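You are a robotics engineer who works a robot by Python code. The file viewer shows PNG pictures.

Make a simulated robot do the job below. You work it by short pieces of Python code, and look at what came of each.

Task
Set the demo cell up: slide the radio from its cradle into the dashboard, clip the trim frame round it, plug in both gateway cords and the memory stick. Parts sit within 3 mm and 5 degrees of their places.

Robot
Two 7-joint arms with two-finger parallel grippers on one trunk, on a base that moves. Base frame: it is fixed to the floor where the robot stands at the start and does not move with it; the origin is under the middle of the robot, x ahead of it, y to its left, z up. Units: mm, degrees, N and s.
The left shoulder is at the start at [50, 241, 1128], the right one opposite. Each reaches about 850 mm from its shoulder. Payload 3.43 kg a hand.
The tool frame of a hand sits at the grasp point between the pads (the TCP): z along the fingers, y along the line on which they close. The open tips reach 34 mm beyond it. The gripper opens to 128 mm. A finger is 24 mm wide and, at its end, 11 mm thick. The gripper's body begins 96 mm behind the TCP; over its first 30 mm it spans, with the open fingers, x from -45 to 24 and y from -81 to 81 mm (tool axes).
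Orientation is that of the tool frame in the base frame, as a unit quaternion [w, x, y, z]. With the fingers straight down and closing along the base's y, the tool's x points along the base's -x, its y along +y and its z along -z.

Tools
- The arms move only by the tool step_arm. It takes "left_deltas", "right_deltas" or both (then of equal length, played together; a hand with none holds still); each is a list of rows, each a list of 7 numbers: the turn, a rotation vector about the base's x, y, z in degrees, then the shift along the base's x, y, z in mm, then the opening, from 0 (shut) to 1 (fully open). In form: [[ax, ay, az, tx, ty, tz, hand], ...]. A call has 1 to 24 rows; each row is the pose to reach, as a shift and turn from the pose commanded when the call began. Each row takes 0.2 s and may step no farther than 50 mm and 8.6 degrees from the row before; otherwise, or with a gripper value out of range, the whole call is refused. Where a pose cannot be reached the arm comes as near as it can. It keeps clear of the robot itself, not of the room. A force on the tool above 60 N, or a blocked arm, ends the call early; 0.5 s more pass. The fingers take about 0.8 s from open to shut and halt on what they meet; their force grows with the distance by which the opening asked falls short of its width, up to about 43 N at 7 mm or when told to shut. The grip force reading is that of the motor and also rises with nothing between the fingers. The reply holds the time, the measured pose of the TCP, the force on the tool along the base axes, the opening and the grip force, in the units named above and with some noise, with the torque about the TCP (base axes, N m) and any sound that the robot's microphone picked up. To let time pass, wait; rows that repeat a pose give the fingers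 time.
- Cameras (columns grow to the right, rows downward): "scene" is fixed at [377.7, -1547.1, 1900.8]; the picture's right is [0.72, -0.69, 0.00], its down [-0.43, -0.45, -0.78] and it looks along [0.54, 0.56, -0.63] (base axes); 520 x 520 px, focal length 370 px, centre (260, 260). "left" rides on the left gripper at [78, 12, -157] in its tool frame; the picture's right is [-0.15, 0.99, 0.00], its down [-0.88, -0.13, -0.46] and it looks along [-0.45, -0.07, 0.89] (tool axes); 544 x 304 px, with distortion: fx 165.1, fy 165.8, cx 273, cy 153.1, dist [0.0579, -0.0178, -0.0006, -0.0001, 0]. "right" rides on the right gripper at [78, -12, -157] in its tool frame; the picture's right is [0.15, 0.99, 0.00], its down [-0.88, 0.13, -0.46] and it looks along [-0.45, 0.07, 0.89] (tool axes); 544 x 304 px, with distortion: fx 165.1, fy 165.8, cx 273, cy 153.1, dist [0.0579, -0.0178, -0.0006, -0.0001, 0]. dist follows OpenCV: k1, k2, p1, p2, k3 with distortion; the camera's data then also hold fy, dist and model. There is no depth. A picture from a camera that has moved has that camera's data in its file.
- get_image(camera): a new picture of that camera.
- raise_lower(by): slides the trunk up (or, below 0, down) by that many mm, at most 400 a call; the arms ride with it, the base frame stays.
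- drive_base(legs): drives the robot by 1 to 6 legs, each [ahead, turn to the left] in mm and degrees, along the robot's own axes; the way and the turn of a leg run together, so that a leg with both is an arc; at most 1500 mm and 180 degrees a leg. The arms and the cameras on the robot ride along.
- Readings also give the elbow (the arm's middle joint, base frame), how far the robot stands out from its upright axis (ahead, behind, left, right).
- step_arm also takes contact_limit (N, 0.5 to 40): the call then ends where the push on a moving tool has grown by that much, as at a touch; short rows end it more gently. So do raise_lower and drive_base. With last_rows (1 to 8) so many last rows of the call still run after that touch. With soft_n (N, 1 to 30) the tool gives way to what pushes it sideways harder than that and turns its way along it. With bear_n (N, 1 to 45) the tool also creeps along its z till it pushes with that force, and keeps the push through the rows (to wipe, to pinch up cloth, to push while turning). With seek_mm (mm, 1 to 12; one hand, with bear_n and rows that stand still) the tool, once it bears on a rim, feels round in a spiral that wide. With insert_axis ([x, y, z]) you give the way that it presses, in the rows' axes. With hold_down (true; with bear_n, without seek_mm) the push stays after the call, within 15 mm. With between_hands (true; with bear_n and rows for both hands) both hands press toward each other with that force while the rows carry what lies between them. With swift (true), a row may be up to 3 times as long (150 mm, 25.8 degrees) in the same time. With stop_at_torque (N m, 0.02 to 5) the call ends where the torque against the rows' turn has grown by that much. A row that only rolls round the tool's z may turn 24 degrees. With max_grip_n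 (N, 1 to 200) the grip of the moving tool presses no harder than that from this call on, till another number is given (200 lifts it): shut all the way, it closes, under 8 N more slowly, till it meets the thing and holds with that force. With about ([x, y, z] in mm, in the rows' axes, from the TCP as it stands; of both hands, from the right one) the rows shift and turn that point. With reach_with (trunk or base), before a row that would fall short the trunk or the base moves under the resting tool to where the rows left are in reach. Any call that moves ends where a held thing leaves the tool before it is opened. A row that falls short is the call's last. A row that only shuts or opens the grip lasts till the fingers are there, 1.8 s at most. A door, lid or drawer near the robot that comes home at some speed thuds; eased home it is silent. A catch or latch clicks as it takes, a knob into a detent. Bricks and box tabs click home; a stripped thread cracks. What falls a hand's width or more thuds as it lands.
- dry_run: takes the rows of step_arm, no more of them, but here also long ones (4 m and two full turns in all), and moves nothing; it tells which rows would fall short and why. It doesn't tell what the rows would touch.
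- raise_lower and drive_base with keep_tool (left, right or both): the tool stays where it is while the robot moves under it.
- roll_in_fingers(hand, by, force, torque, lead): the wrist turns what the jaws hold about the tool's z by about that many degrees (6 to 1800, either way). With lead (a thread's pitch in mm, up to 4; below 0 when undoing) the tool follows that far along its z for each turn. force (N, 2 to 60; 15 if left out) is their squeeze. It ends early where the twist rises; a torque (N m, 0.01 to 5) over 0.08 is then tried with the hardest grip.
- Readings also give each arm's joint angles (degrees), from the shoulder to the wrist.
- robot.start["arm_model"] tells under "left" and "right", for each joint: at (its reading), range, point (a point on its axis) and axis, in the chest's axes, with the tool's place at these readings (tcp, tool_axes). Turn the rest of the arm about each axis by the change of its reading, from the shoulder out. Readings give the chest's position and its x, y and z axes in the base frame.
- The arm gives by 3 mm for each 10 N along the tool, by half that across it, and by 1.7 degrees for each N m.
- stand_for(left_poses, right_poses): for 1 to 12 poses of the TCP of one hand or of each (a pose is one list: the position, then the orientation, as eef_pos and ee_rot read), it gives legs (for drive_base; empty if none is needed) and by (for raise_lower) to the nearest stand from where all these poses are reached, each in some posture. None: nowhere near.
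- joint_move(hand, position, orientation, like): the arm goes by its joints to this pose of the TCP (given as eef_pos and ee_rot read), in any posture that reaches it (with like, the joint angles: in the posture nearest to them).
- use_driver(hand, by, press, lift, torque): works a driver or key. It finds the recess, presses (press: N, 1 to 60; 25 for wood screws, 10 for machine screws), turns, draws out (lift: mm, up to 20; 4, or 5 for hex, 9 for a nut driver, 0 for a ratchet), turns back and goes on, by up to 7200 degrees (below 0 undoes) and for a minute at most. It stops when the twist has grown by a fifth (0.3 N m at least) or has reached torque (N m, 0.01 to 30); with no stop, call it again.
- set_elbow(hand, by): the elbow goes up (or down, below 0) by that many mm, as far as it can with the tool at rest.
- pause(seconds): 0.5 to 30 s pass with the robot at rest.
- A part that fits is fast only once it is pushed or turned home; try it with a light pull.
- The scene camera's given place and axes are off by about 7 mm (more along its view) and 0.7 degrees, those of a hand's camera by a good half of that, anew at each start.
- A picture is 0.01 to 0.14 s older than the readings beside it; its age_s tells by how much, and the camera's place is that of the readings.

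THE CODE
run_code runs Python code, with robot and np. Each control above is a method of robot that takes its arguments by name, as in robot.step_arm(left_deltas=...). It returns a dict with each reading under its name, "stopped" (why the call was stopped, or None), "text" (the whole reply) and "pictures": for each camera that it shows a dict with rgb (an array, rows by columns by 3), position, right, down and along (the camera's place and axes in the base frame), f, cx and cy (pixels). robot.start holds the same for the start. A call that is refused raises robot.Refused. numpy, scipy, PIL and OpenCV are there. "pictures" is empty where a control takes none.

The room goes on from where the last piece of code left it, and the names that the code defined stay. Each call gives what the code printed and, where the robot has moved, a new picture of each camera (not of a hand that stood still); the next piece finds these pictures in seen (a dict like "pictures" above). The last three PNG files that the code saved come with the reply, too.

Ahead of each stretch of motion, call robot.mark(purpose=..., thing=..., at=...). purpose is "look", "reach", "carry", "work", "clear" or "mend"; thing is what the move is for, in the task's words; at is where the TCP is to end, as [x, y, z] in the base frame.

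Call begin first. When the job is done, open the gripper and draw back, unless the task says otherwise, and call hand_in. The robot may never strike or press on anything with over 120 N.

Request:
begin()

```text
The code runs in /workdir/runs/start0.
time_s: 0.0
left_eef_pos: [369.4, 47.9, 1132.0]
left_ee_rot: [0.0, -0.001, 1.0, 0.0]
left_contact_force: [0.9, 0.3, 0.5]
left_wrist_torque: [0.02, 0.02, -0.03]
left_width: 127.6
left_gripper_force: 0.0
left_joint angles: [119.3, 19.8, -80.5, 94.3, -60.0, 105.7, -98.8]
left_elbow: [312.2, 329.0, 1274.3]
right_eef_pos: [377.8, -230.3, 1140.3]
right_ee_rot: [0.0, 0.001, 1.0, 0.0]
right_contact_force: [0.4, 0.7, -0.6]
right_wrist_torque: [0.01, 0.0, -0.04]
right_width: 127.8
right_gripper_force: 0.2
right_joint angles: [-22.5, 139.3, 49.2, 103.4, 136.8, -92.2, 45.3]
right_elbow: [158.3, -434.3, 1349.5]
trunk travel left (down, up): [-299.0, 102.0]
robot x, y, heading: [-1.9, -0.4, 0.2]
stands out: [425.0, 280.0, 388.0, 506.0]
chest position: [-0.6, -0.3, 1128.8]
chest axes: [[1.0, 0.0, 0.0], [0.0, 1.0, 0.0], [0.0, 0.0, 1.0]]
at 0 s; pictures: scene, right, left
```

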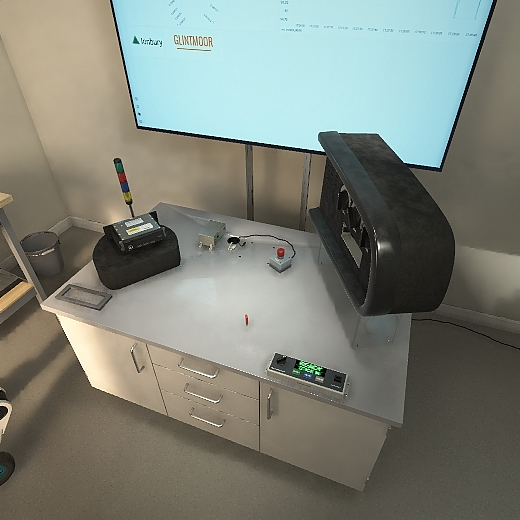

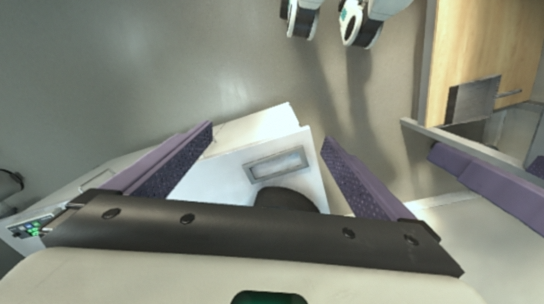

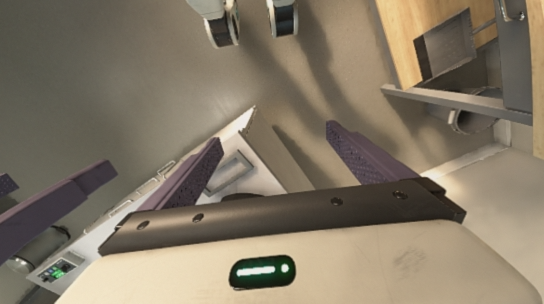

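```python
import numpy as np, cv2
from PIL import Image
print(robot.start.keys())
P=robot.start['pictures']
for k,v in P.items():
    print(k,{a:(b if a!='rgb' else b.shape) for a,b in v.items()})
print(robot.start['arm_model'])
def crop(img,x0,y0,x1,y1,s,name):
    c=img[y0:y1,x0:x1]
    c=cv2.resize(c,None,fx=s,fy=s,interpolation=cv2.INTER_CUBIC)
    Image.fromarray(c).save(name)
im=P['scene']['rgb']
crop(im,40,150,240,330,5,'a.png')
crop(im,180,200,360,400,5,'b.png')
crop(im,290,120,470,360,4,'c.png')
```

```text
dict_keys(['stopped', 'text', 'time_s', 'left_eef_pos', 'left_ee_rot', 'left_contact_force', 'left_wrist_torque', 'left_width', 'left_gripper_force', 'left_joint angles', 'left_elbow', 'right_eef_pos', 'right_ee_rot', 'right_contact_force', 'right_wrist_torque', 'right_width', 'right_gripper_force', 'right_joint angles', 'right_elbow', 'trunk travel left (down, up)', 'robot x, y, heading', 'stands out', 'chest position', 'chest axes', 'pictures', 'arm_model'])
scene {'position': array([  377.7, -1547.1,  1900.8]), 'right': array([ 0.7226, -0.6912,  0.    ]), 'down': array([-0.4342, -0.4539, -0.7781]), 'along': array([ 0.5378,  0.5623, -0.6282]), 'f': 370.0, 'cx': 260.0, 'cy': 260.0, 'age_s': 0.036, 'rgb': (520, 520, 3)}
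right {'position': array([ 298.9, -240.3, 1296.9]), 'right': array([-0.1451,  0.9894,  0.0011]), 'down': array([0.8803, 0.1285, 0.4566]), 'along': array([ 0.4516,  0.0672, -0.8897]), 'f': 165.1, 'cx': 273.0, 'cy': 153.1, 'fy': 165.8, 'dist': array([ 0.0579, -0.0178, -0.0006, -0.0001,  0.    ]), 'model': 'radial', 'age_s': 0.03, 'rgb': (304, 544, 3)}
left {'position': array([ 292.5,   59.6, 1287.8]), 'right': array([ 1.422e-01,  9.898e-01, -9.000e-04]), 'down': array([ 0.8804, -0.1261,  0.4572]), 'along': array([ 0.4524, -0.0658, -0.8894]), 'f': 165.1, 'cx': 273.0, 'cy': 153.1, 'fy': 165.8, 'dist': array([ 0.0579, -0.0178, -0.0006, -0.0001,  0.    ]), 'model': 'radial', 'age_s': 0.014, 'rgb': (304, 544, 3)}
{'left': {'at': [119.32, 19.79, -80.55, 94.28, -59.95, 105.7, -98.78], 'range': [[-66.0, 170.0], [-23.0, 147.0], [-147.0, 147.0], [2.0, 144.0], [-164.0, 164.0], [-115.0, 115.0], [-172.0, 172.0]], 'point': [[50.0, 176.7, 0.0], [50.0, 241.1, 0.0], [126.3, 272.6, 42.8], [308.5, 327.5, 149.0], [339.5, 241.6, 184.7], [369.9, 47.6, 240.0], [369.9, 47.6, 185.0]], 'axis': [[0.0, -1.0, 0.0], [-0.4896, 0.0, 0.8719], [-0.8204, -0.3386, -0.4607], [0.5315, -0.1545, -0.8329], [-0.1489, 0.9509, -0.2714], [0.9879, 0.1549, 0.0005], [-0.0006, 0.0008, 1.0]], 'slides': [False, False, False, False, False, False, False], 'tcp': [370.0, 47.4, 4.0], 'tool_axes': [[-1.0, -0.0022, -0.0006], [-0.0022, 1.0, -0.0008], [0.0006, -0.0008, -1.0]]}, 'right': {'at': [-22.54, 139.3, 49.23, 103.36, 136.81, -92.17, 45.3], 'range': [[-66.0, 170.0], [-23.0, 147.0], [-147.0, 147.0], [2.0, 144.0], [-164.0, 164.0], [-115.0, 115.0], [-172.0, 172.0]], 'point': [[50.0, -176.8, 0.0], [50.0, -241.2, 0.0], [77.0, -301.8, 65.1], [155.9, -431.8, 221.2], [232.8, -373.7, 239.5], [376.4, -229.0, 247.3], [376.4, -229.0, 192.3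]], 'axis': [[0.0, -1.0, 0.0], [-0.9236, 0.0, 0.3833], [0.2906, -0.6521, 0.7003], [-0.5363, 0.4951, 0.6836], [0.7038, 0.7094, 0.0384], [0.7099, -0.7043, 0.0004], [0.0007, 0.0, -1.0]], 'slides': [False, False, False, False, False, False, False], 'tcp': [376.5, -229.0, 11.3], 'tool_axes': [[-1.0, 0.0013, -0.0007], [0.0013, 1.0, 0.0], [0.0007, 0.0, -1.0]]}}
at 0 s; pictures: a.png, b.png, c.png
```

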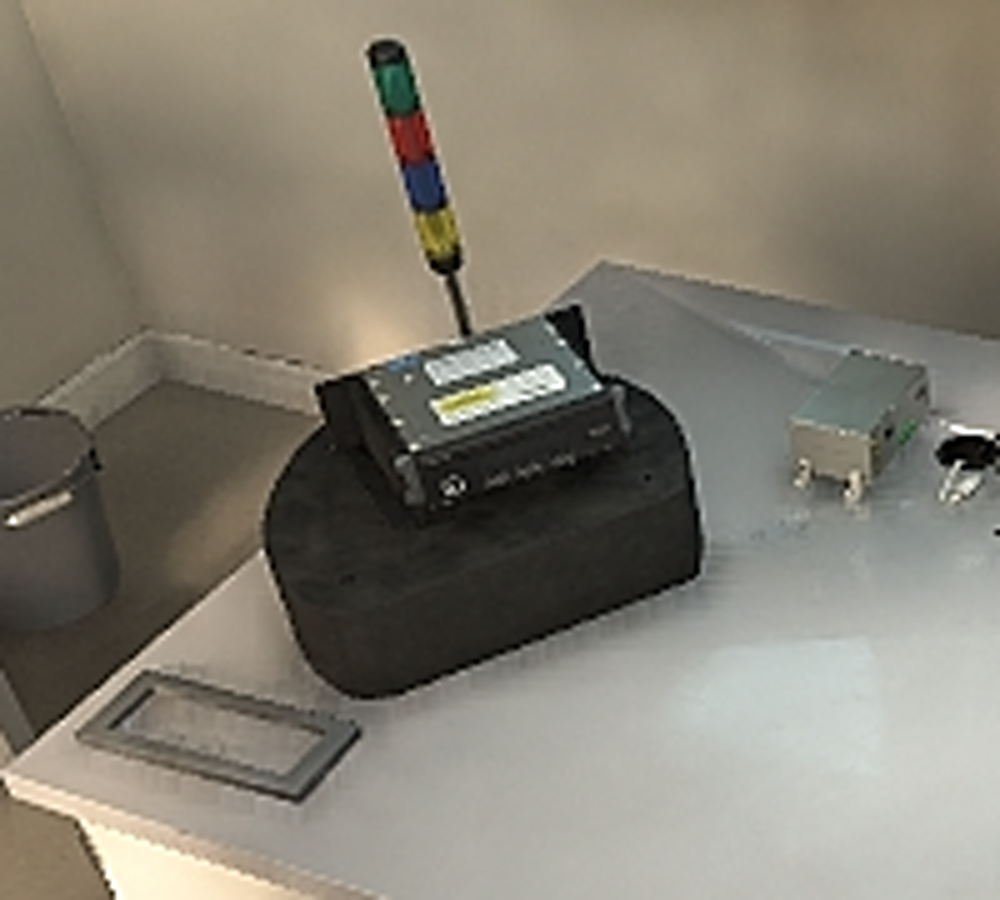

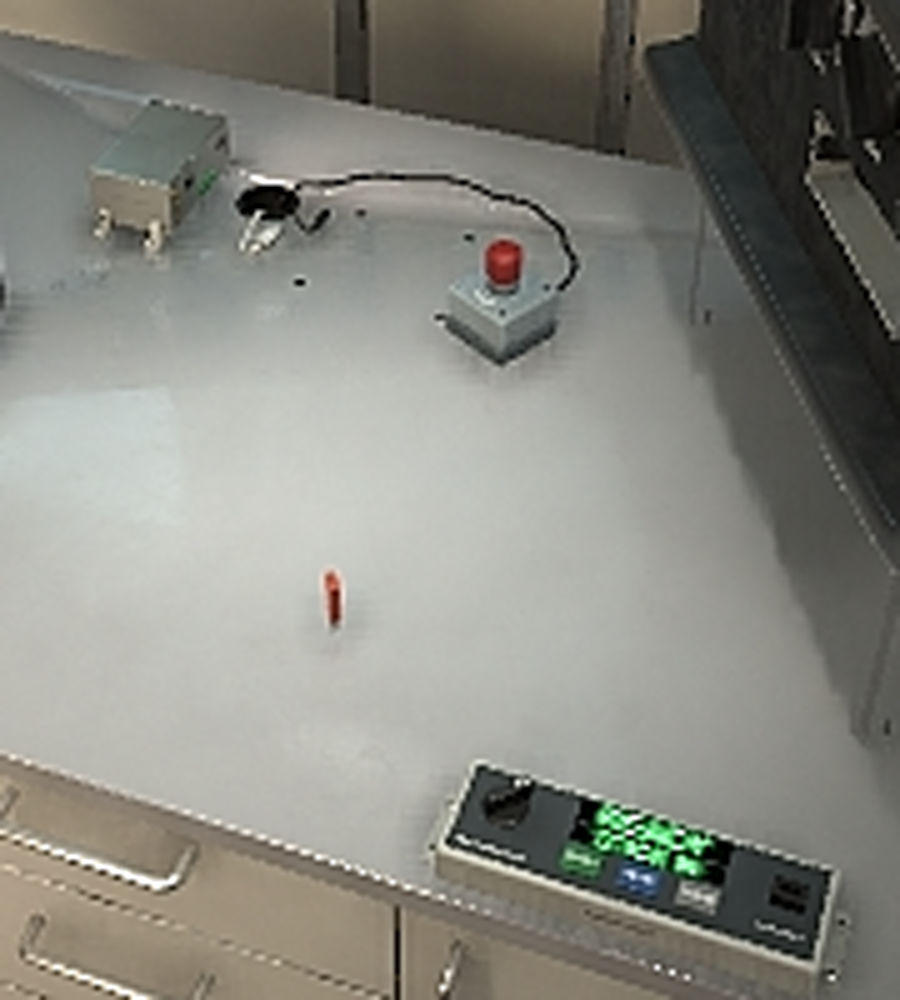

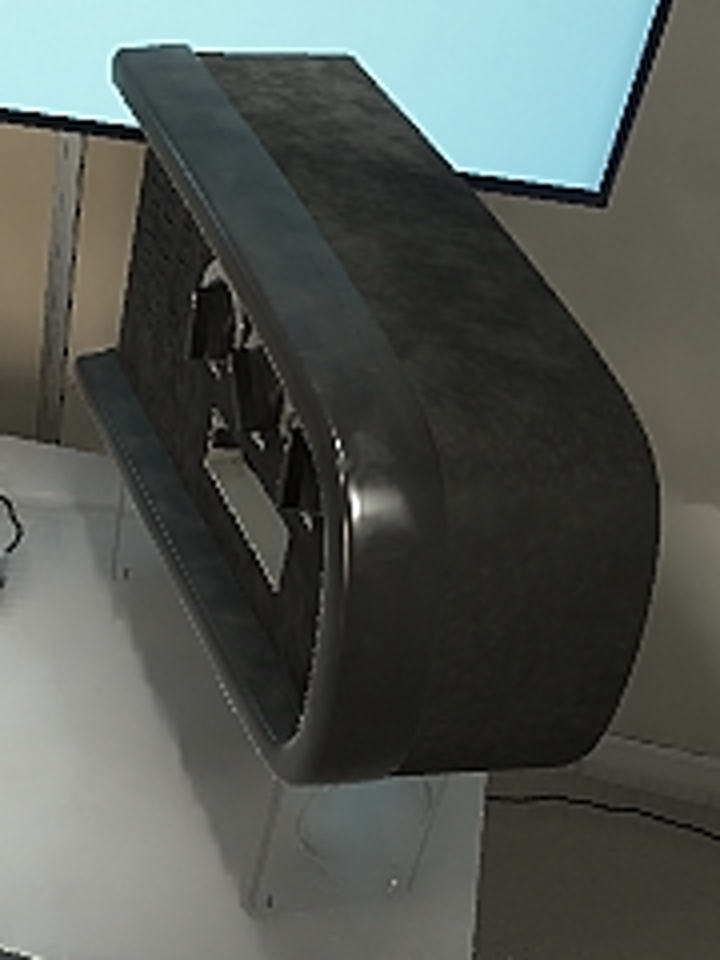

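```python
from scipy.spatial.transform import Rotation as Rot
def ray(c,u,v):
    if 'dist' in c:
        K=np.array([[c['f'],0,c['cx']],[0,c['fy'],c['cy']],[0,0,1.]])
        p=cv2.undistortPointsIter(np.array([[[u,v]]],float),K,np.array(c['dist']),None,None,(cv2.TERM_CRITERIA_COUNT|cv2.TERM_CRITERIA_EPS,100,1e-9))[0,0]
    else:
        p=((u-c['cx'])/c['f'],(v-c['cy'])/c['f'])
    d=np.array(c['along'])+p[0]*np.array(c['right'])+p[1]*np.array(c['down'])
    return np.array(c['position'],float),d/np.linalg.norm(d)
def proj(c,X):
    X=np.atleast_2d(np.array(X,float))-c['position']
    x=X@c['right'];y=X@c['down'];z=X@c['along']
    a=x/z;b=y/z
    if 'dist' in c:
        k1,k2,p1,p2,k3=c['dist'];r2=a*a+b*b
        f=1+k1*r2+k2*r2*r2+k3*r2**3
        a,b=a*f+2*p1*a*b+p2*(r2+2*a*a),b*f+p1*(r2+2*b*b)+2*p2*a*b
    return np.squeeze(np.stack([c['cx']+c['f']*a,c['cy']+c.get('fy',c['f'])*b],-1))
def onz(c,u,v,z):
    o,d=ray(c,u,v);return o+d*(z-o[2])/d[2]
def onplane(c,u,v,p,n):
    o,d=ray(c,u,v);return o+d*((np.array(p)-o)@n)/(d@n)
def tri(obs):
    A=np.zeros((3,3));b=np.zeros(3);rs=[]
    for c,u,v in obs:
        o,d=ray(c,u,v);M=np.eye(3)-np.outer(d,d);A+=M;b+=M@o;rs.append((o,M))
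    X=np.linalg.solve(A,b)
    return X,[round(float(np.linalg.norm(M@(X-o))),1) for o,M in rs]
np.set_printoptions(precision=1,suppress=True)
def cropg(c,x0,y0,x1,y1,s,name,step=10,gain=1.0,gamma=1.0,pts=None):
    img=c['rgb'] if isinstance(c,dict) else c
    a=img[y0:y1,x0:x1].astype(np.float32)/255
    a=np.clip(a*gain,0,1)**gamma
    a=cv2.resize(a,None,fx=s,fy=s,interpolation=cv2.INTER_CUBIC)
    a=np.ascontiguousarray((np.clip(a,0,1)*255).astype(np.uint8))
    for x in range((x0//step+1)*step,x1,step):
        X=int((x-x0+.5)*s);cv2.line(a,(X,0),(X,8),(255,255,0),1);cv2.putText(a,str(x),(X-12,20),0,.38,(255,255,0),1)
    for y in range((y0//step+1)*step,y1,step):
        Y=int((y-y0+.5)*s);cv2.line(a,(0,Y),(8,Y),(255,255,0),1);cv2.putText(a,str(y),(10,Y+4),0,.38,(255,255,0),1)
    if pts is not None:
        for p in np.atleast_2d(pts):
            cv2.drawMarker(a,(int(round((p[0]-x0+.5)*s)),int(round((p[1]-y0+.5)*s))),(255,0,255),cv2.MARKER_CROSS,9,1)
    Image.fromarray(a).save(name)
S0=P['scene'];R0=P['right'];L0=P['left']
cropg(R0,190,80,350,220,6,'a.png')
cropg(L0,150,80,310,220,6,'b.png')
print(tri([(S0,41,304.5),(R0,309,126),(L0,254,106)]))
```

```text
(array([449.1, -46.8, 698.9]), [29.0, 38.1, 52.3])
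at 0 s; pictures: a.png, b.png
```

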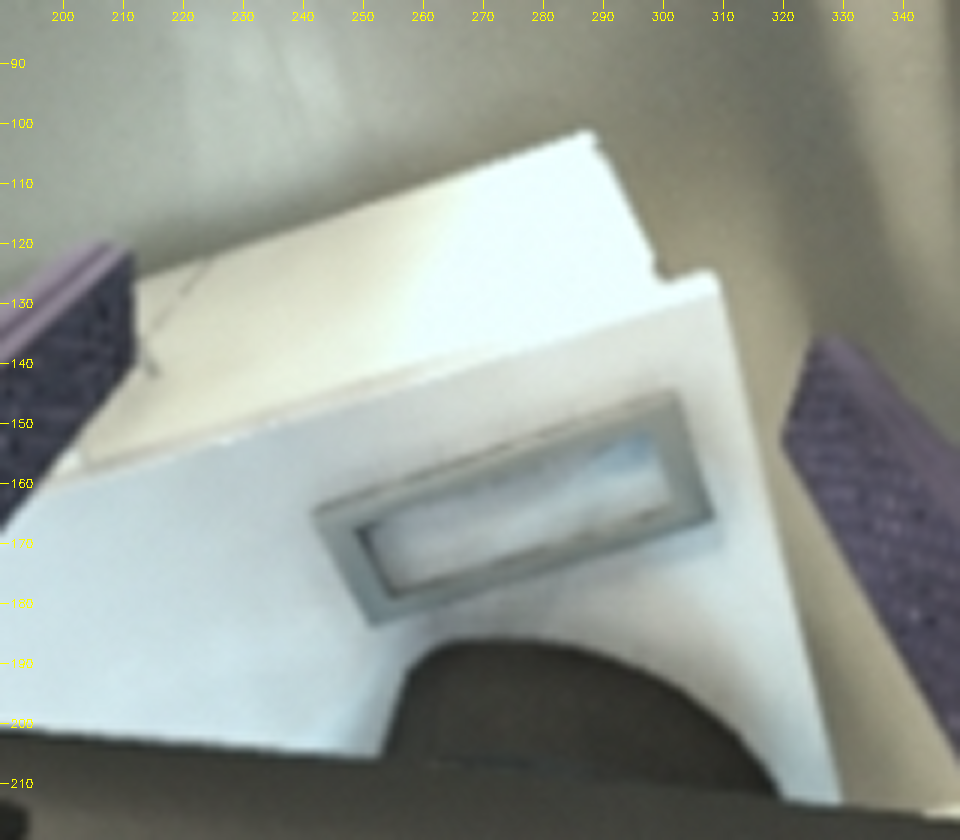

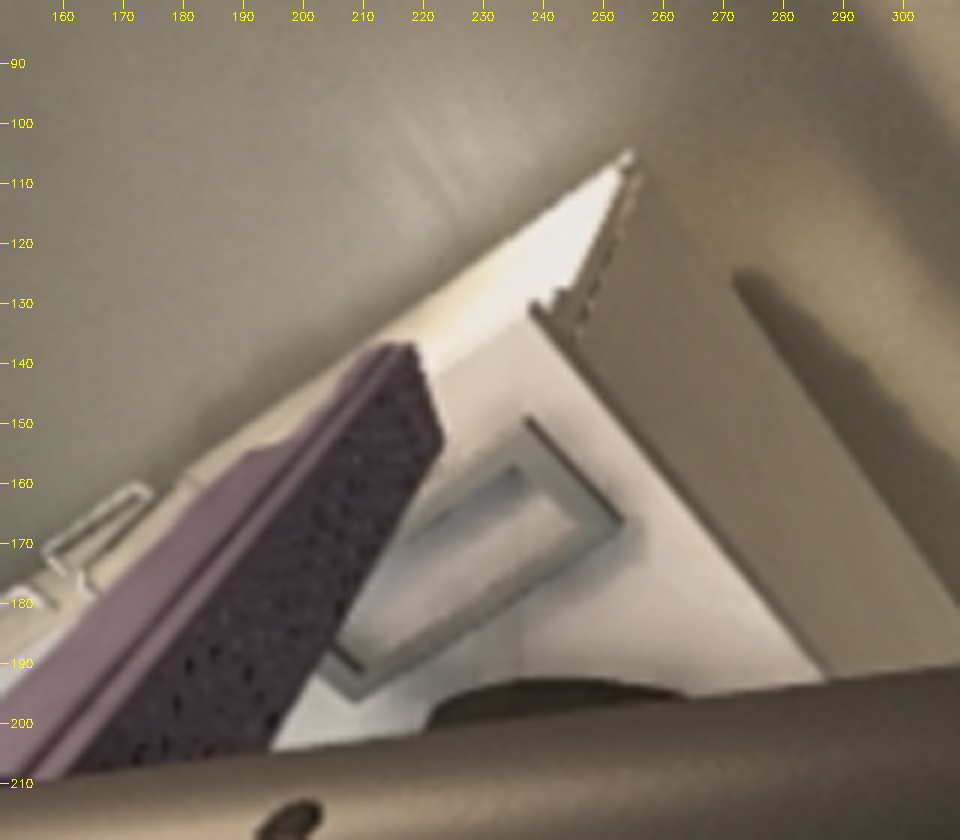

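```python
def avg(cam,n=6):
    ims=[]
    for i in range(n):
        r=robot.get_image(camera=cam);c=r['pictures'][cam];ims.append(c['rgb'].astype(np.float32))
    c=dict(c);c['rgb']=np.clip(np.mean(ims,0)+.5,0,255).astype(np.uint8);c['f32']=np.mean(ims,0)
    return c
S0=avg('scene',8)
print(tri([(S0,41,304.5),(R0,309,126.5),(L0,237.5,131.5)]))
print(tri([(S0,55.5,297),(R0,302,145),(L0,237,149.5)]))
print(tri([(S0,69,284),(R0,308.5,166),(L0,253,167)]))
print(tri([(S0,112,295.5),(R0,252,184),(L0,209,196.5)]))
cropg(S0,190,210,270,265,12,'a.png')
cropg(S0,90,200,190,295,10,'b.png',gamma=.6)
cropg(S0,320,170,390,300,8,'c.png',gamma=.6)
```

```text
(array([465. , -89.1, 750. ]), [5.3, 7.3, 1.9])
(array([ 527. , -102.3,  763.9]), [3.9, 3.8, 0.3])
(array([604.7, -60.3, 765.7]), [1.5, 1.5, 0.4])
(array([ 713.8, -263.1,  767.7]), [2.3, 1.4, 1.0])
at 0 s; pictures: a.png, b.png, c.png
```

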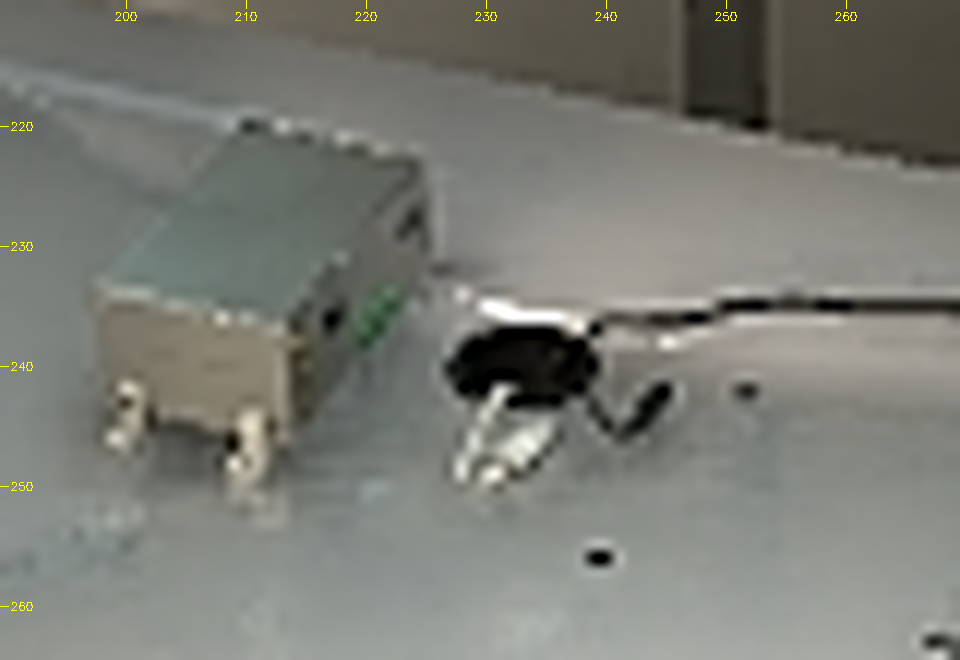

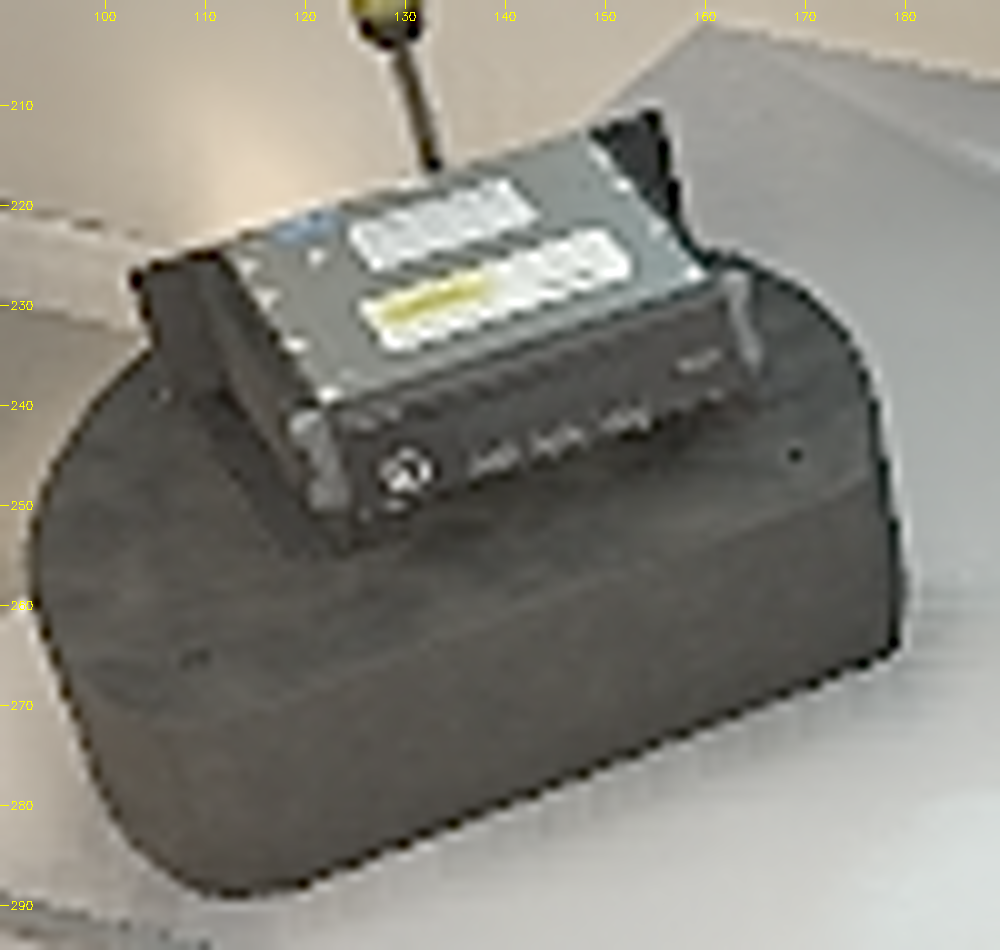

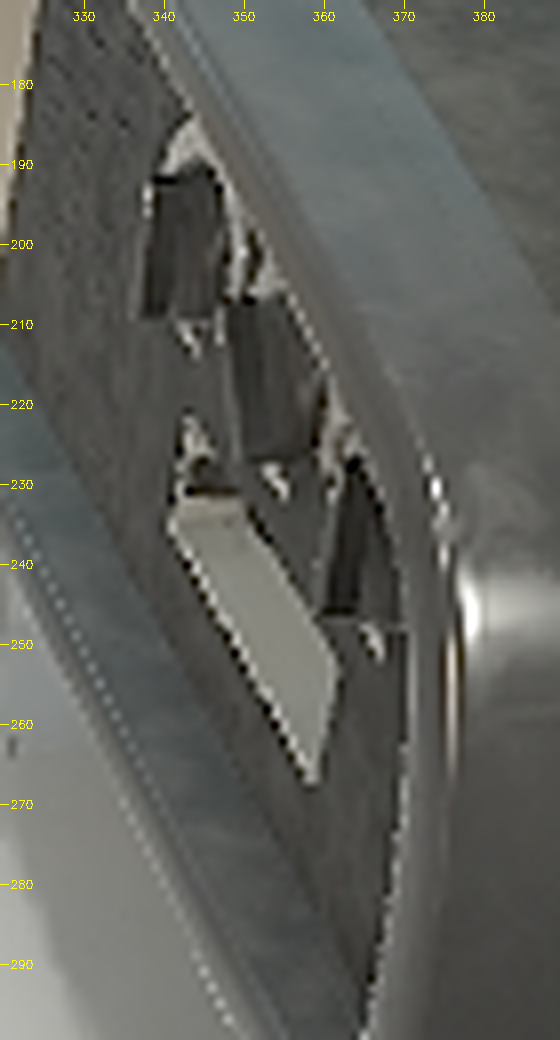

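```python
ZT=752
for n,(u,v) in dict(FL=(41,304.5),BL=(160.5,202),FR=(403,424),R=(411,316),stick=(246.5,324),stick2=(246,315),grommet=(233,240),gwfoot1=(199.5,246.5),gwfoot2=(210,249.5),estop=(280,272),plugw=(233,247),plugb=(243.5,243),panel=(267,375),panel2=(343,399),ped1=(113,289),ped2=(180,264),leg1=(353,349),leg2=(319,265)).items():
    print(n,onz(S0,u,v,ZT))
print('floor',onz(S0,92,387,40),onz(S0,363,490,40))
def topview(c,z,x0,x1,y0,y1,s,name,step=100,gamma=1):
    W=int((y1-y0)*s);H=int((x1-x0)*s)
    yy=y1-(np.arange(W)+.5)/s;xx=x1-(np.arange(H)+.5)/s
    Y,X=np.meshgrid(yy,xx)
    uv=proj(c,np.stack([X.ravel(),Y.ravel(),np.full(X.size,z)],1)).reshape(H,W,2).astype(np.float32)
    a=cv2.remap(c['rgb'],uv[...,0],uv[...,1],cv2.INTER_CUBIC)
    a=np.ascontiguousarray((255*(a/255.)**gamma).astype(np.uint8))
    for x in range((x0//step+1)*step,x1,step):
        r=int((x1-x)*s);cv2.line(a,(0,r),(10,r),(255,255,0));cv2.putText(a,str(x),(12,r+4),0,.4,(255,255,0))
    for y in range((y0//step+1)*step,y1,step):
        r=int((y1-y)*s);cv2.line(a,(r,0),(r,10),(255,255,0));cv2.putText(a,str(y),(r-18,22),0,.35,(255,255,0))
    Image.fromarray(a).save(name)
topview(S0,ZT,200,2000,-1500,500,.5,'a.png')
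cropg(S0,225,300,270,340,16,'b.png')
cropg(S0,0,0,520,520,2,'c.png',step=50)
```

```text
FL [469.8 -87.9 752. ]
BL [1311.6  312.2  752. ]
FR [ 1115.1 -1436.2   752. ]
R [ 1558.9 -1221.4   752. ]
stick [1034.8 -780.5  752. ]
stick2 [1066.4 -742.5  752. ]
grommet [1374.4 -298.1  752. ]
gwfoot1 [1211.8 -222.   752. ]
gwfoot2 [1235.3 -279.9  752. ]
estop [1367.1 -650.1  752. ]
plugw [1334.3 -345.1  752. ]
plugb [1396.7 -356.6  752. ]
panel [  927.7 -1008.2   752. ]
panel2 [ 1047.6 -1251.7   752. ]
ped1 [ 738.9 -211.4  752. ]
ped2 [1057.8 -271.6  752. ]
leg1 [ 1244.2 -1153.5   752. ]
leg2 [1541.7 -745.   752. ]
floor [503.8 -49.9  40. ] [ 1162.7 -1400.3    40. ]
at 0 s; pictures: a.png, b.png, c.png
```

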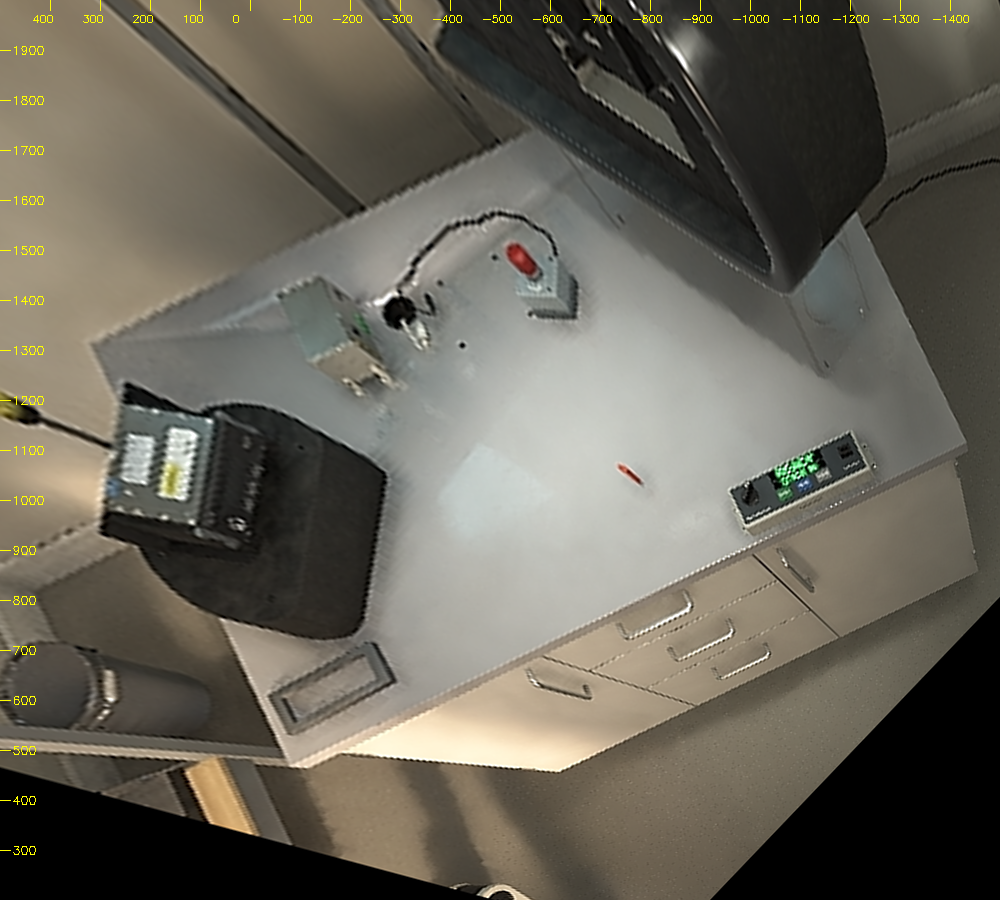

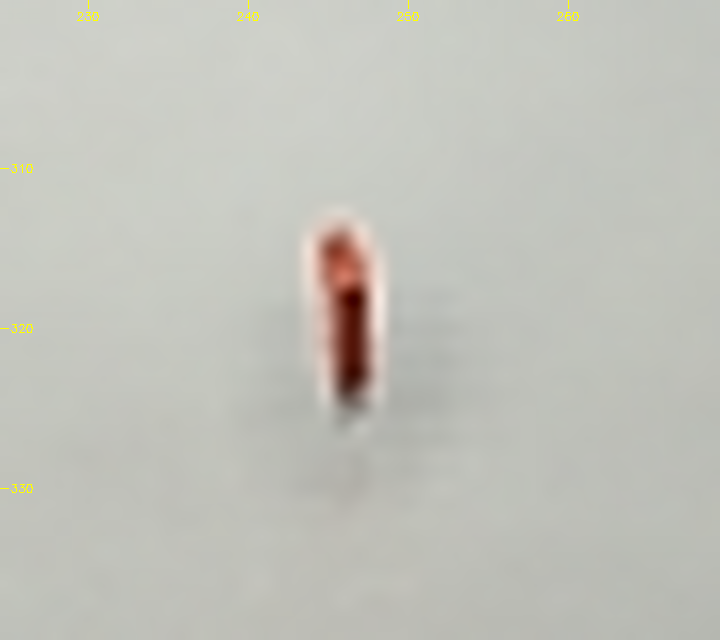

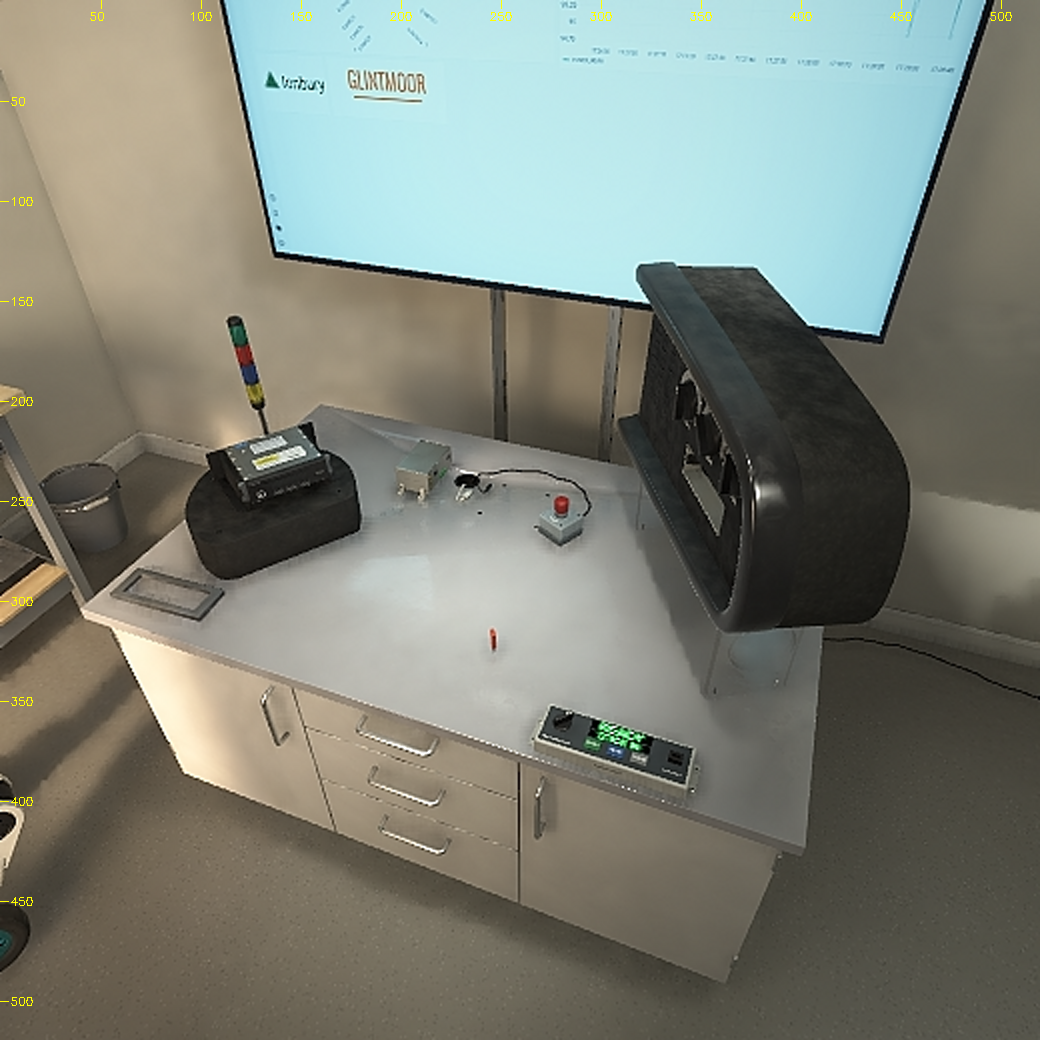

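```python
R0=avg('right',4);L0=avg('left',4)
cropg(R0,250,0,450,100,5,'a.png')
cropg(L0,150,0,350,100,5,'b.png')
cropg(S0,0,370,60,500,7,'c.png')
print(onz(R0,302,38,60),onz(R0,362,48,60),onz(L0,222,46,60),onz(L0,284,35,60))
print(onz(S0,5,465,80),onz(S0,12,410,60))
for z in (880,900,920,940):
    a,b,c,d=[onz(S0,*p,z) for p in ((122,240),(160.5,227),(148.5,213),(112,224.5))]
    print(z,a,b,c,d,np.linalg.norm(a-b),np.linalg.norm(b-c),np.degrees(np.arctan2(*(b-a)[1::-1])))
for z in (1000,1050,1100,1150):
    a,b=[onz(S0,*p,z) for p in ((341,236),(358.5,268))]
    print(z,a,b,np.linalg.norm(a-b),np.degrees(np.arctan2(*(b-a)[1::-1])))
```

```text
[124.1 -85.7  60. ] [124.1 294.4  60. ] [ 141.1 -237.3   60. ] [139.9 147.3  60. ]
[  32.6 -194.    80. ] [138.6  94.6  60. ]
880 [885.8 -76.1 880. ] [1075.9 -106.4  880. ] [1101.2   50.1  880. ] [913.3  80.  880. ] 192.47871513330793 158.5108469573024 -9.052979350592912
900 [ 875.9 -104.9  900. ] [1062.2 -134.6  900. ] [1087.    18.8  900. ] [902.8  48.1 900. ] 188.7075804324203 155.4052269150356 -9.052979350592894
920 [ 865.9 -133.8  920. ] [1048.5 -162.9  920. ] [1072.9  -12.5  920. ] [892.3  16.3 920. ] 184.93644573153267 152.29960687276883 -9.052979350592945
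940 [ 856.  -162.6  940. ] [1034.9 -191.1  940. ] [1058.7  -43.8  940. ] [881.8 -15.6 940. ] 181.16531103064486 149.1939868305016 -9.052979350592862
1000 [1506.8 -860.4 1000. ] [ 1384.3 -1032.5  1000. ] 211.27213381690282 -125.44245366139619
1050 [1444.1 -898.5 1050. ] [ 1328.4 -1061.1  1050. ] 199.5452169753785 -125.44245366139623
1100 [1381.5 -936.6 1100. ] [ 1272.6 -1089.6  1100. ] 187.81830013385414 -125.4424536613962
1150 [1318.8 -974.7 1150. ] [ 1216.7 -1118.2  1150. ] 176.09138329232962 -125.4424536613961
at 0 s; pictures: a.png, b.png, c.png
```

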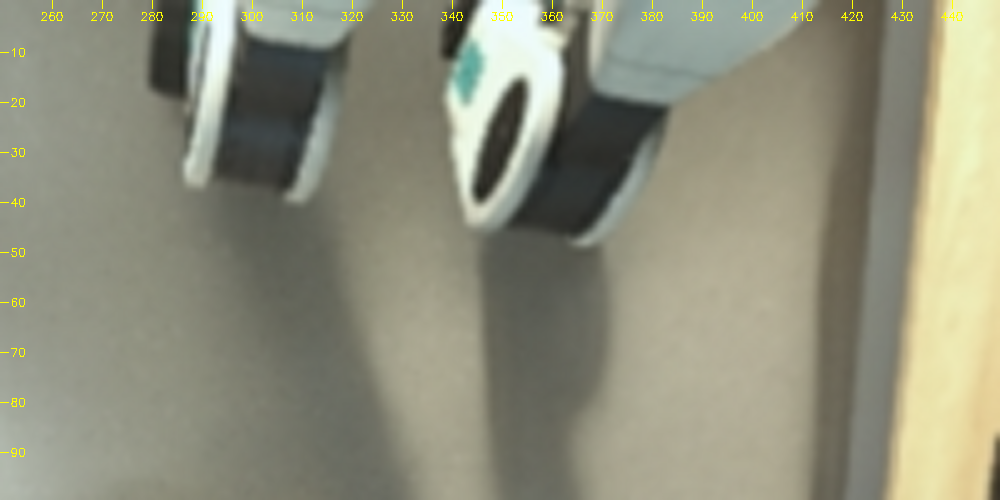

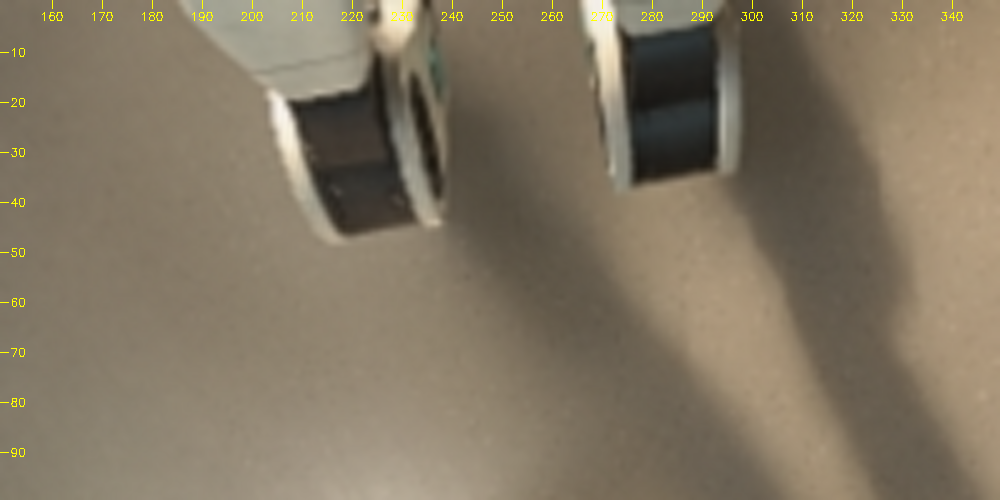

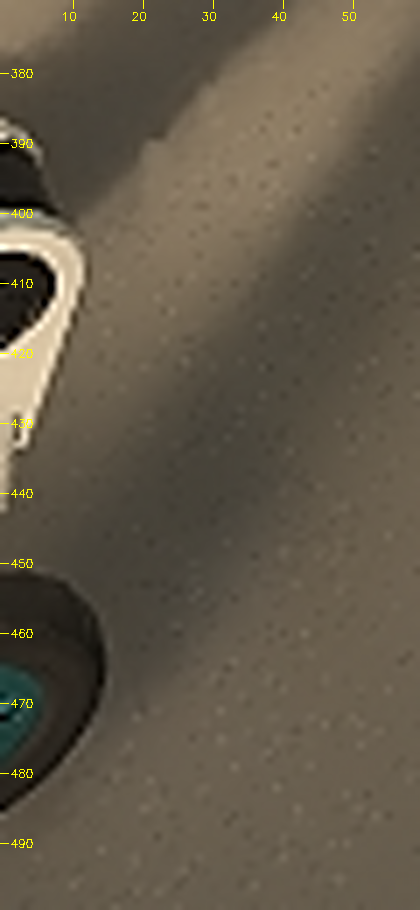

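```python
print(tri([(R0,299,38),(L0,227,46)]),tri([(R0,357,46),(L0,284,35)]))
AM=robot.start['arm_model']
def rv(a,deg):
    a=np.array(a,float);a=a/np.linalg.norm(a);t=np.radians(deg)
    K=np.array([[0,-a[2],a[1]],[a[2],0,-a[0]],[-a[1],a[0],0]])
    return np.eye(3)+np.sin(t)*K+(1-np.cos(t))*K@K
def fk(h,q,full=False):
    m=AM[h];R=np.eye(3);t=np.zeros(3);pts=[];axs=[]
    for i in range(7):
        p=np.array(m['point'][i]);pts.append(R@p+t);axs.append(R@np.array(m['axis'][i]))
        Ri=rv(m['axis'][i],q[i]-m['at'][i]);t=t+R@(p-Ri@p);R=R@Ri
    P_=R@np.array(m['tcp'])+t;Rt=R@np.array(m['tool_axes']).T
    return (P_,Rt,np.array(pts),np.array(axs)) if full else (P_,Rt)
for h in ('left','right'):
    p,R,pts,axs=fk(h,[0]*7,True);print(h,p,'\n',R,'\n',pts,'\n',axs)
def q2R(q): return Rot.from_quat([q[1],q[2],q[3],q[0]]).as_matrix()
def R2q(R):
    x,y,z,w=Rot.from_matrix(R).as_quat();return [float(w),float(x),float(y),float(z)]
def unit(a): a=np.array(a,float);return a/np.linalg.norm(a)
def frame(z,y=None,x=None):
    z=unit(z)
    if y is not None:
        y=np.array(y,float);y=unit(y-z*(y@z));x=np.cross(y,z)
    else:
        x=np.array(x,float);x=unit(x-z*(x@z));y=np.cross(z,x)
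    return np.stack([x,y,z],1)
def hd(a,p=0):
    a=np.radians(a);p=np.radians(p);return np.array([np.cos(a)*np.cos(p),np.sin(a)*np.cos(p),np.sin(p)])
def pose(p,R): return [float(x) for x in p]+R2q(R)
def sf(**k):
    try:
        r=robot.stand_for(**k);print(r['text'])
    except Exception as e: print('ERR',e)
Rr=frame(hd(81),y=[0,0,1]);Rd=frame(hd(-35.4),y=[0,0,1])
for h in ('left','right'):
    for s in (1,-1):
        Rr=frame(hd(81),y=[0,0,s]);Rd=frame(hd(-35.4),y=[0,0,s])
        print(h,s);sf(**{h+'_poses':[pose([945,-177,915],Rr)]});sf(**{h+'_poses':[pose([1320,-1020,1130],Rd)]});sf(**{h+'_poses':[pose([945,-177,915],Rr),pose([1320,-1020,1130],Rd)]})
    sf(**{h+'_poses':[pose([1397,-357,790],frame([0,0,-1],y=hd(115)))]})
    sf(**{h+'_poses':[pose([1397,-357,790],frame(hd(25,-45),y=hd(115)))]})
```

```text
(array([ 177. , -138.5,  377.3]), [6.1, 6.1]) (array([175. , 122.6, 399.9]), [7.1, 7.1])
left [  50.1  241.2 -846. ] 
 [[-1.  0.  0.]
 [ 0.  1.  0.]
 [-0.  0. -1.]] 
 [[  50.   176.7    0. ]
 [  50.   241.1    0. ]
 [  50.   241.1  -93. ]
 [  70.   241.2 -310. ]
 [  50.   241.2 -406. ]
 [  50.   241.2 -610. ]
 [  50.1  241.2 -665. ]] 
 [[ 0. -1.  0.]
 [ 1.  0. -0.]
 [ 0. -0.  1.]
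 [ 0. -1. -0.]
 [-0. -0.  1.]
 [-0. -1.  0.]
 [-0. -0.  1.]]
right [  49.9 -241.3 -846. ] 
 [[-1.  0.  0.]
 [ 0.  1. -0.]
 [-0. -0. -1.]] 
 [[  50.  -176.8    0. ]
 [  50.  -241.2    0. ]
 [  50.  -241.2  -92.9]
 [  70.  -241.3 -310. ]
 [  50.  -241.3 -406. ]
 [  50.  -241.3 -610. ]
 [  49.9 -241.3 -665. ]] 
 [[ 0. -1.  0.]
 [-1.  0. -0.]
 [-0. -0. -1.]
 [-0. -1.  0.]
 [ 0. -0. -1.]
 [-0. -1.  0.]
 [ 0. -0. -1.]]
left 1
legs: [[0.0, -54.5], [645.2, 0.0], [0.0, 39.5]]
by: 0.0
legs: [[0.0, -60.3], [1209.3, 0.0], [0.0, 60.3]]
by: 0.0
legs: [[0.0, -60.3], [1209.3, 0.0], [0.0, 60.3]]
by: -100.0
left -1
legs: [[0.0, -54.5], [645.2, 0.0], [0.0, 39.5]]
by: 0.0
legs: [[0.0, -60.3], [1209.3, 0.0], [0.0, 60.3]]
by: 0.0
legs: [[0.0, -60.3], [1209.3, 0.0], [0.0, 60.3]]
by: -100.0
legs: None
by: None
legs: None
by: None
right 1
legs: [[0.0, -51.3], [480.2, 0.0], [0.0, 81.3]]
by: -100.0
legs: [[0.0, -59.0], [874.6, 0.0], [0.0, 119.0]]
by: 0.0
legs: [[0.0, -59.0], [874.6, 0.0], [0.0, 119.0]]
by: -100.0
right -1
legs: [[0.0, -51.3], [480.2, 0.0], [0.0, 81.3]]
by: -100.0
legs: [[0.0, -59.0], [874.6, 0.0], [0.0, 119.0]]
by: 0.0
legs: [[0.0, -59.0], [874.6, 0.0], [0.0, 119.0]]
by: -100.0
legs: None
by: None
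legs: None
by: None
at 0 s; pictures: scene
```

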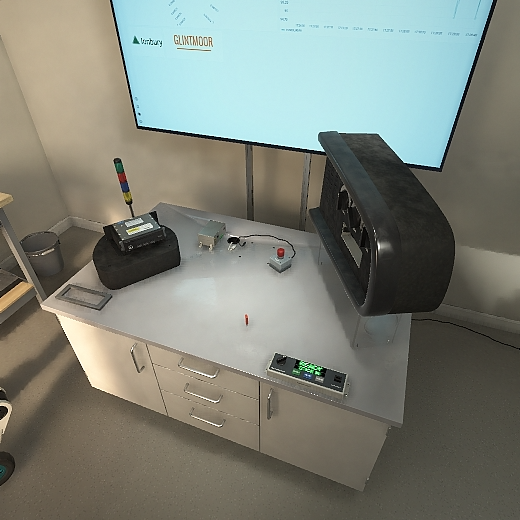

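```python
TH=25.6;TO=np.array([792,-762,0.]);RT=rv([0,0,1],TH)
def T(p): return (np.array(p,float)-TO)@RT
def W(p): return RT@np.array(p,float)+TO
for n,(u,v,z) in dict(corner=(70,225,0),wallL=(20,250,0),wallB=(100,233,0),wallR=(440,317,0),wallR2=(519,337,0),bucket=(45,270,0),benchleg=(44,298,0),
   dash_near_lo=(365,315,1020),dash_far_lo=(309,211,1020),dash_back_lo=(435,309,1020),dash_far_hi=(319,134,1350),dash_farb_hi=(378,134,1350),
   op1=(341,236,1110),op2=(358.5,268,1110),leg1=(353,349,752),leg2=(319,265,752),leg3=(392,343,752),
   tv1=(136,127,1000),tv2=(441,171,1000),gw1=(199.5,246.5,752),gw2=(210,249.5,752),grom=(233,240,752),pw=(233,247,758),pb=(243.5,243,758),
   gt1=(197,233.5,830),gt2=(213,236.5,830),gt3=(225,223,830),gt4=(210,220,830),estop=(280,272,752),panel=(267,375,752),panel2=(343,399,752),stick=(246.5,326,752),dot1=(239.5,256,752),dot2=(251.5,242,752),dot3=(273.5,247,752),dot4=(267.5,263,752)).items():
    print(n,T(onz(S0,u,v,z)))
print(T([0,0,0]))
cropg(S0,260,345,355,405,11,'a.png')
cropg(S0,150,190,330,290,6,'b.png')
for n,(u,v,z) in dict(b1=(402,120,0),b2=(425,125,250)).items(): print(n,T(onz(R0,u,v,z)),onz(R0,u,v,z))
cropg(R0,0,0,544,304,2,'c.png',step=50)
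```

```text
corner [1351.4 2131.1    0. ]
wallL [ 899.  2249.6    0. ]
wallB [1343.6 1784.5    0. ]
wallR [ 1343.2 -1074.2    -0. ]
wallR2 [ 1338.6 -1554.6     0. ]
bucket [ 771.4 1849.4    0. ]
benchleg [ 526.  1613.4    0. ]
dash_near_lo [ 164.3 -557.1 1020. ]
dash_far_lo [ 717.1 -226.8 1020. ]
dash_back_lo [ 271.4 -766.5 1020. ]
dash_far_hi [ 779.9 -224.1 1350. ]
dash_farb_hi [ 865.2 -450.4 1350. ]
op1 [ 441.5 -413.6 1110. ]
op2 [ 279.3 -503.4 1110. ]
leg1 [ 238.6 -548.4  752. ]
leg2 [ 683.4 -308.6  752. ]
leg3 [ 320.5 -684.7  752. ]
tv1 [1409.  1197.5 1000. ]
tv2 [1415.4 -793.7 1000. ]
gw1 [611.9 305.6 752. ]
gw2 [608.1 243.2 752. ]
grom [725.7 166.7 752. ]
pw [662.  138.2 758. ]
pb [713.1 101.  758. ]
gt1 [615.1 312.5 830. ]
gt2 [620.  225.2 830. ]
gt3 [752.8 220.8 830. ]
gt4 [751.  307.7 830. ]
estop [ 567.  -147.6  752. ]
panel [  16.  -280.6  752. ]
panel2 [  18.9 -552.   752. ]
stick [ 201.2 -125.6  752. ]
dot1 [612.   80.7 752. ]
dot2 [743.6  68.4 752. ]
dot3 [743.1 -54.1 752. ]
dot4 [609.5 -69.2 752. ]
[-385.  1029.4    0. ]
b1 [ 440.4 1535.4    0. ] [525.7 813.    0. ]
b2 [ 391.  1507.2  250. ] [493.3 766.1 250. ]
at 0 s; pictures: a.png, b.png, c.png
```

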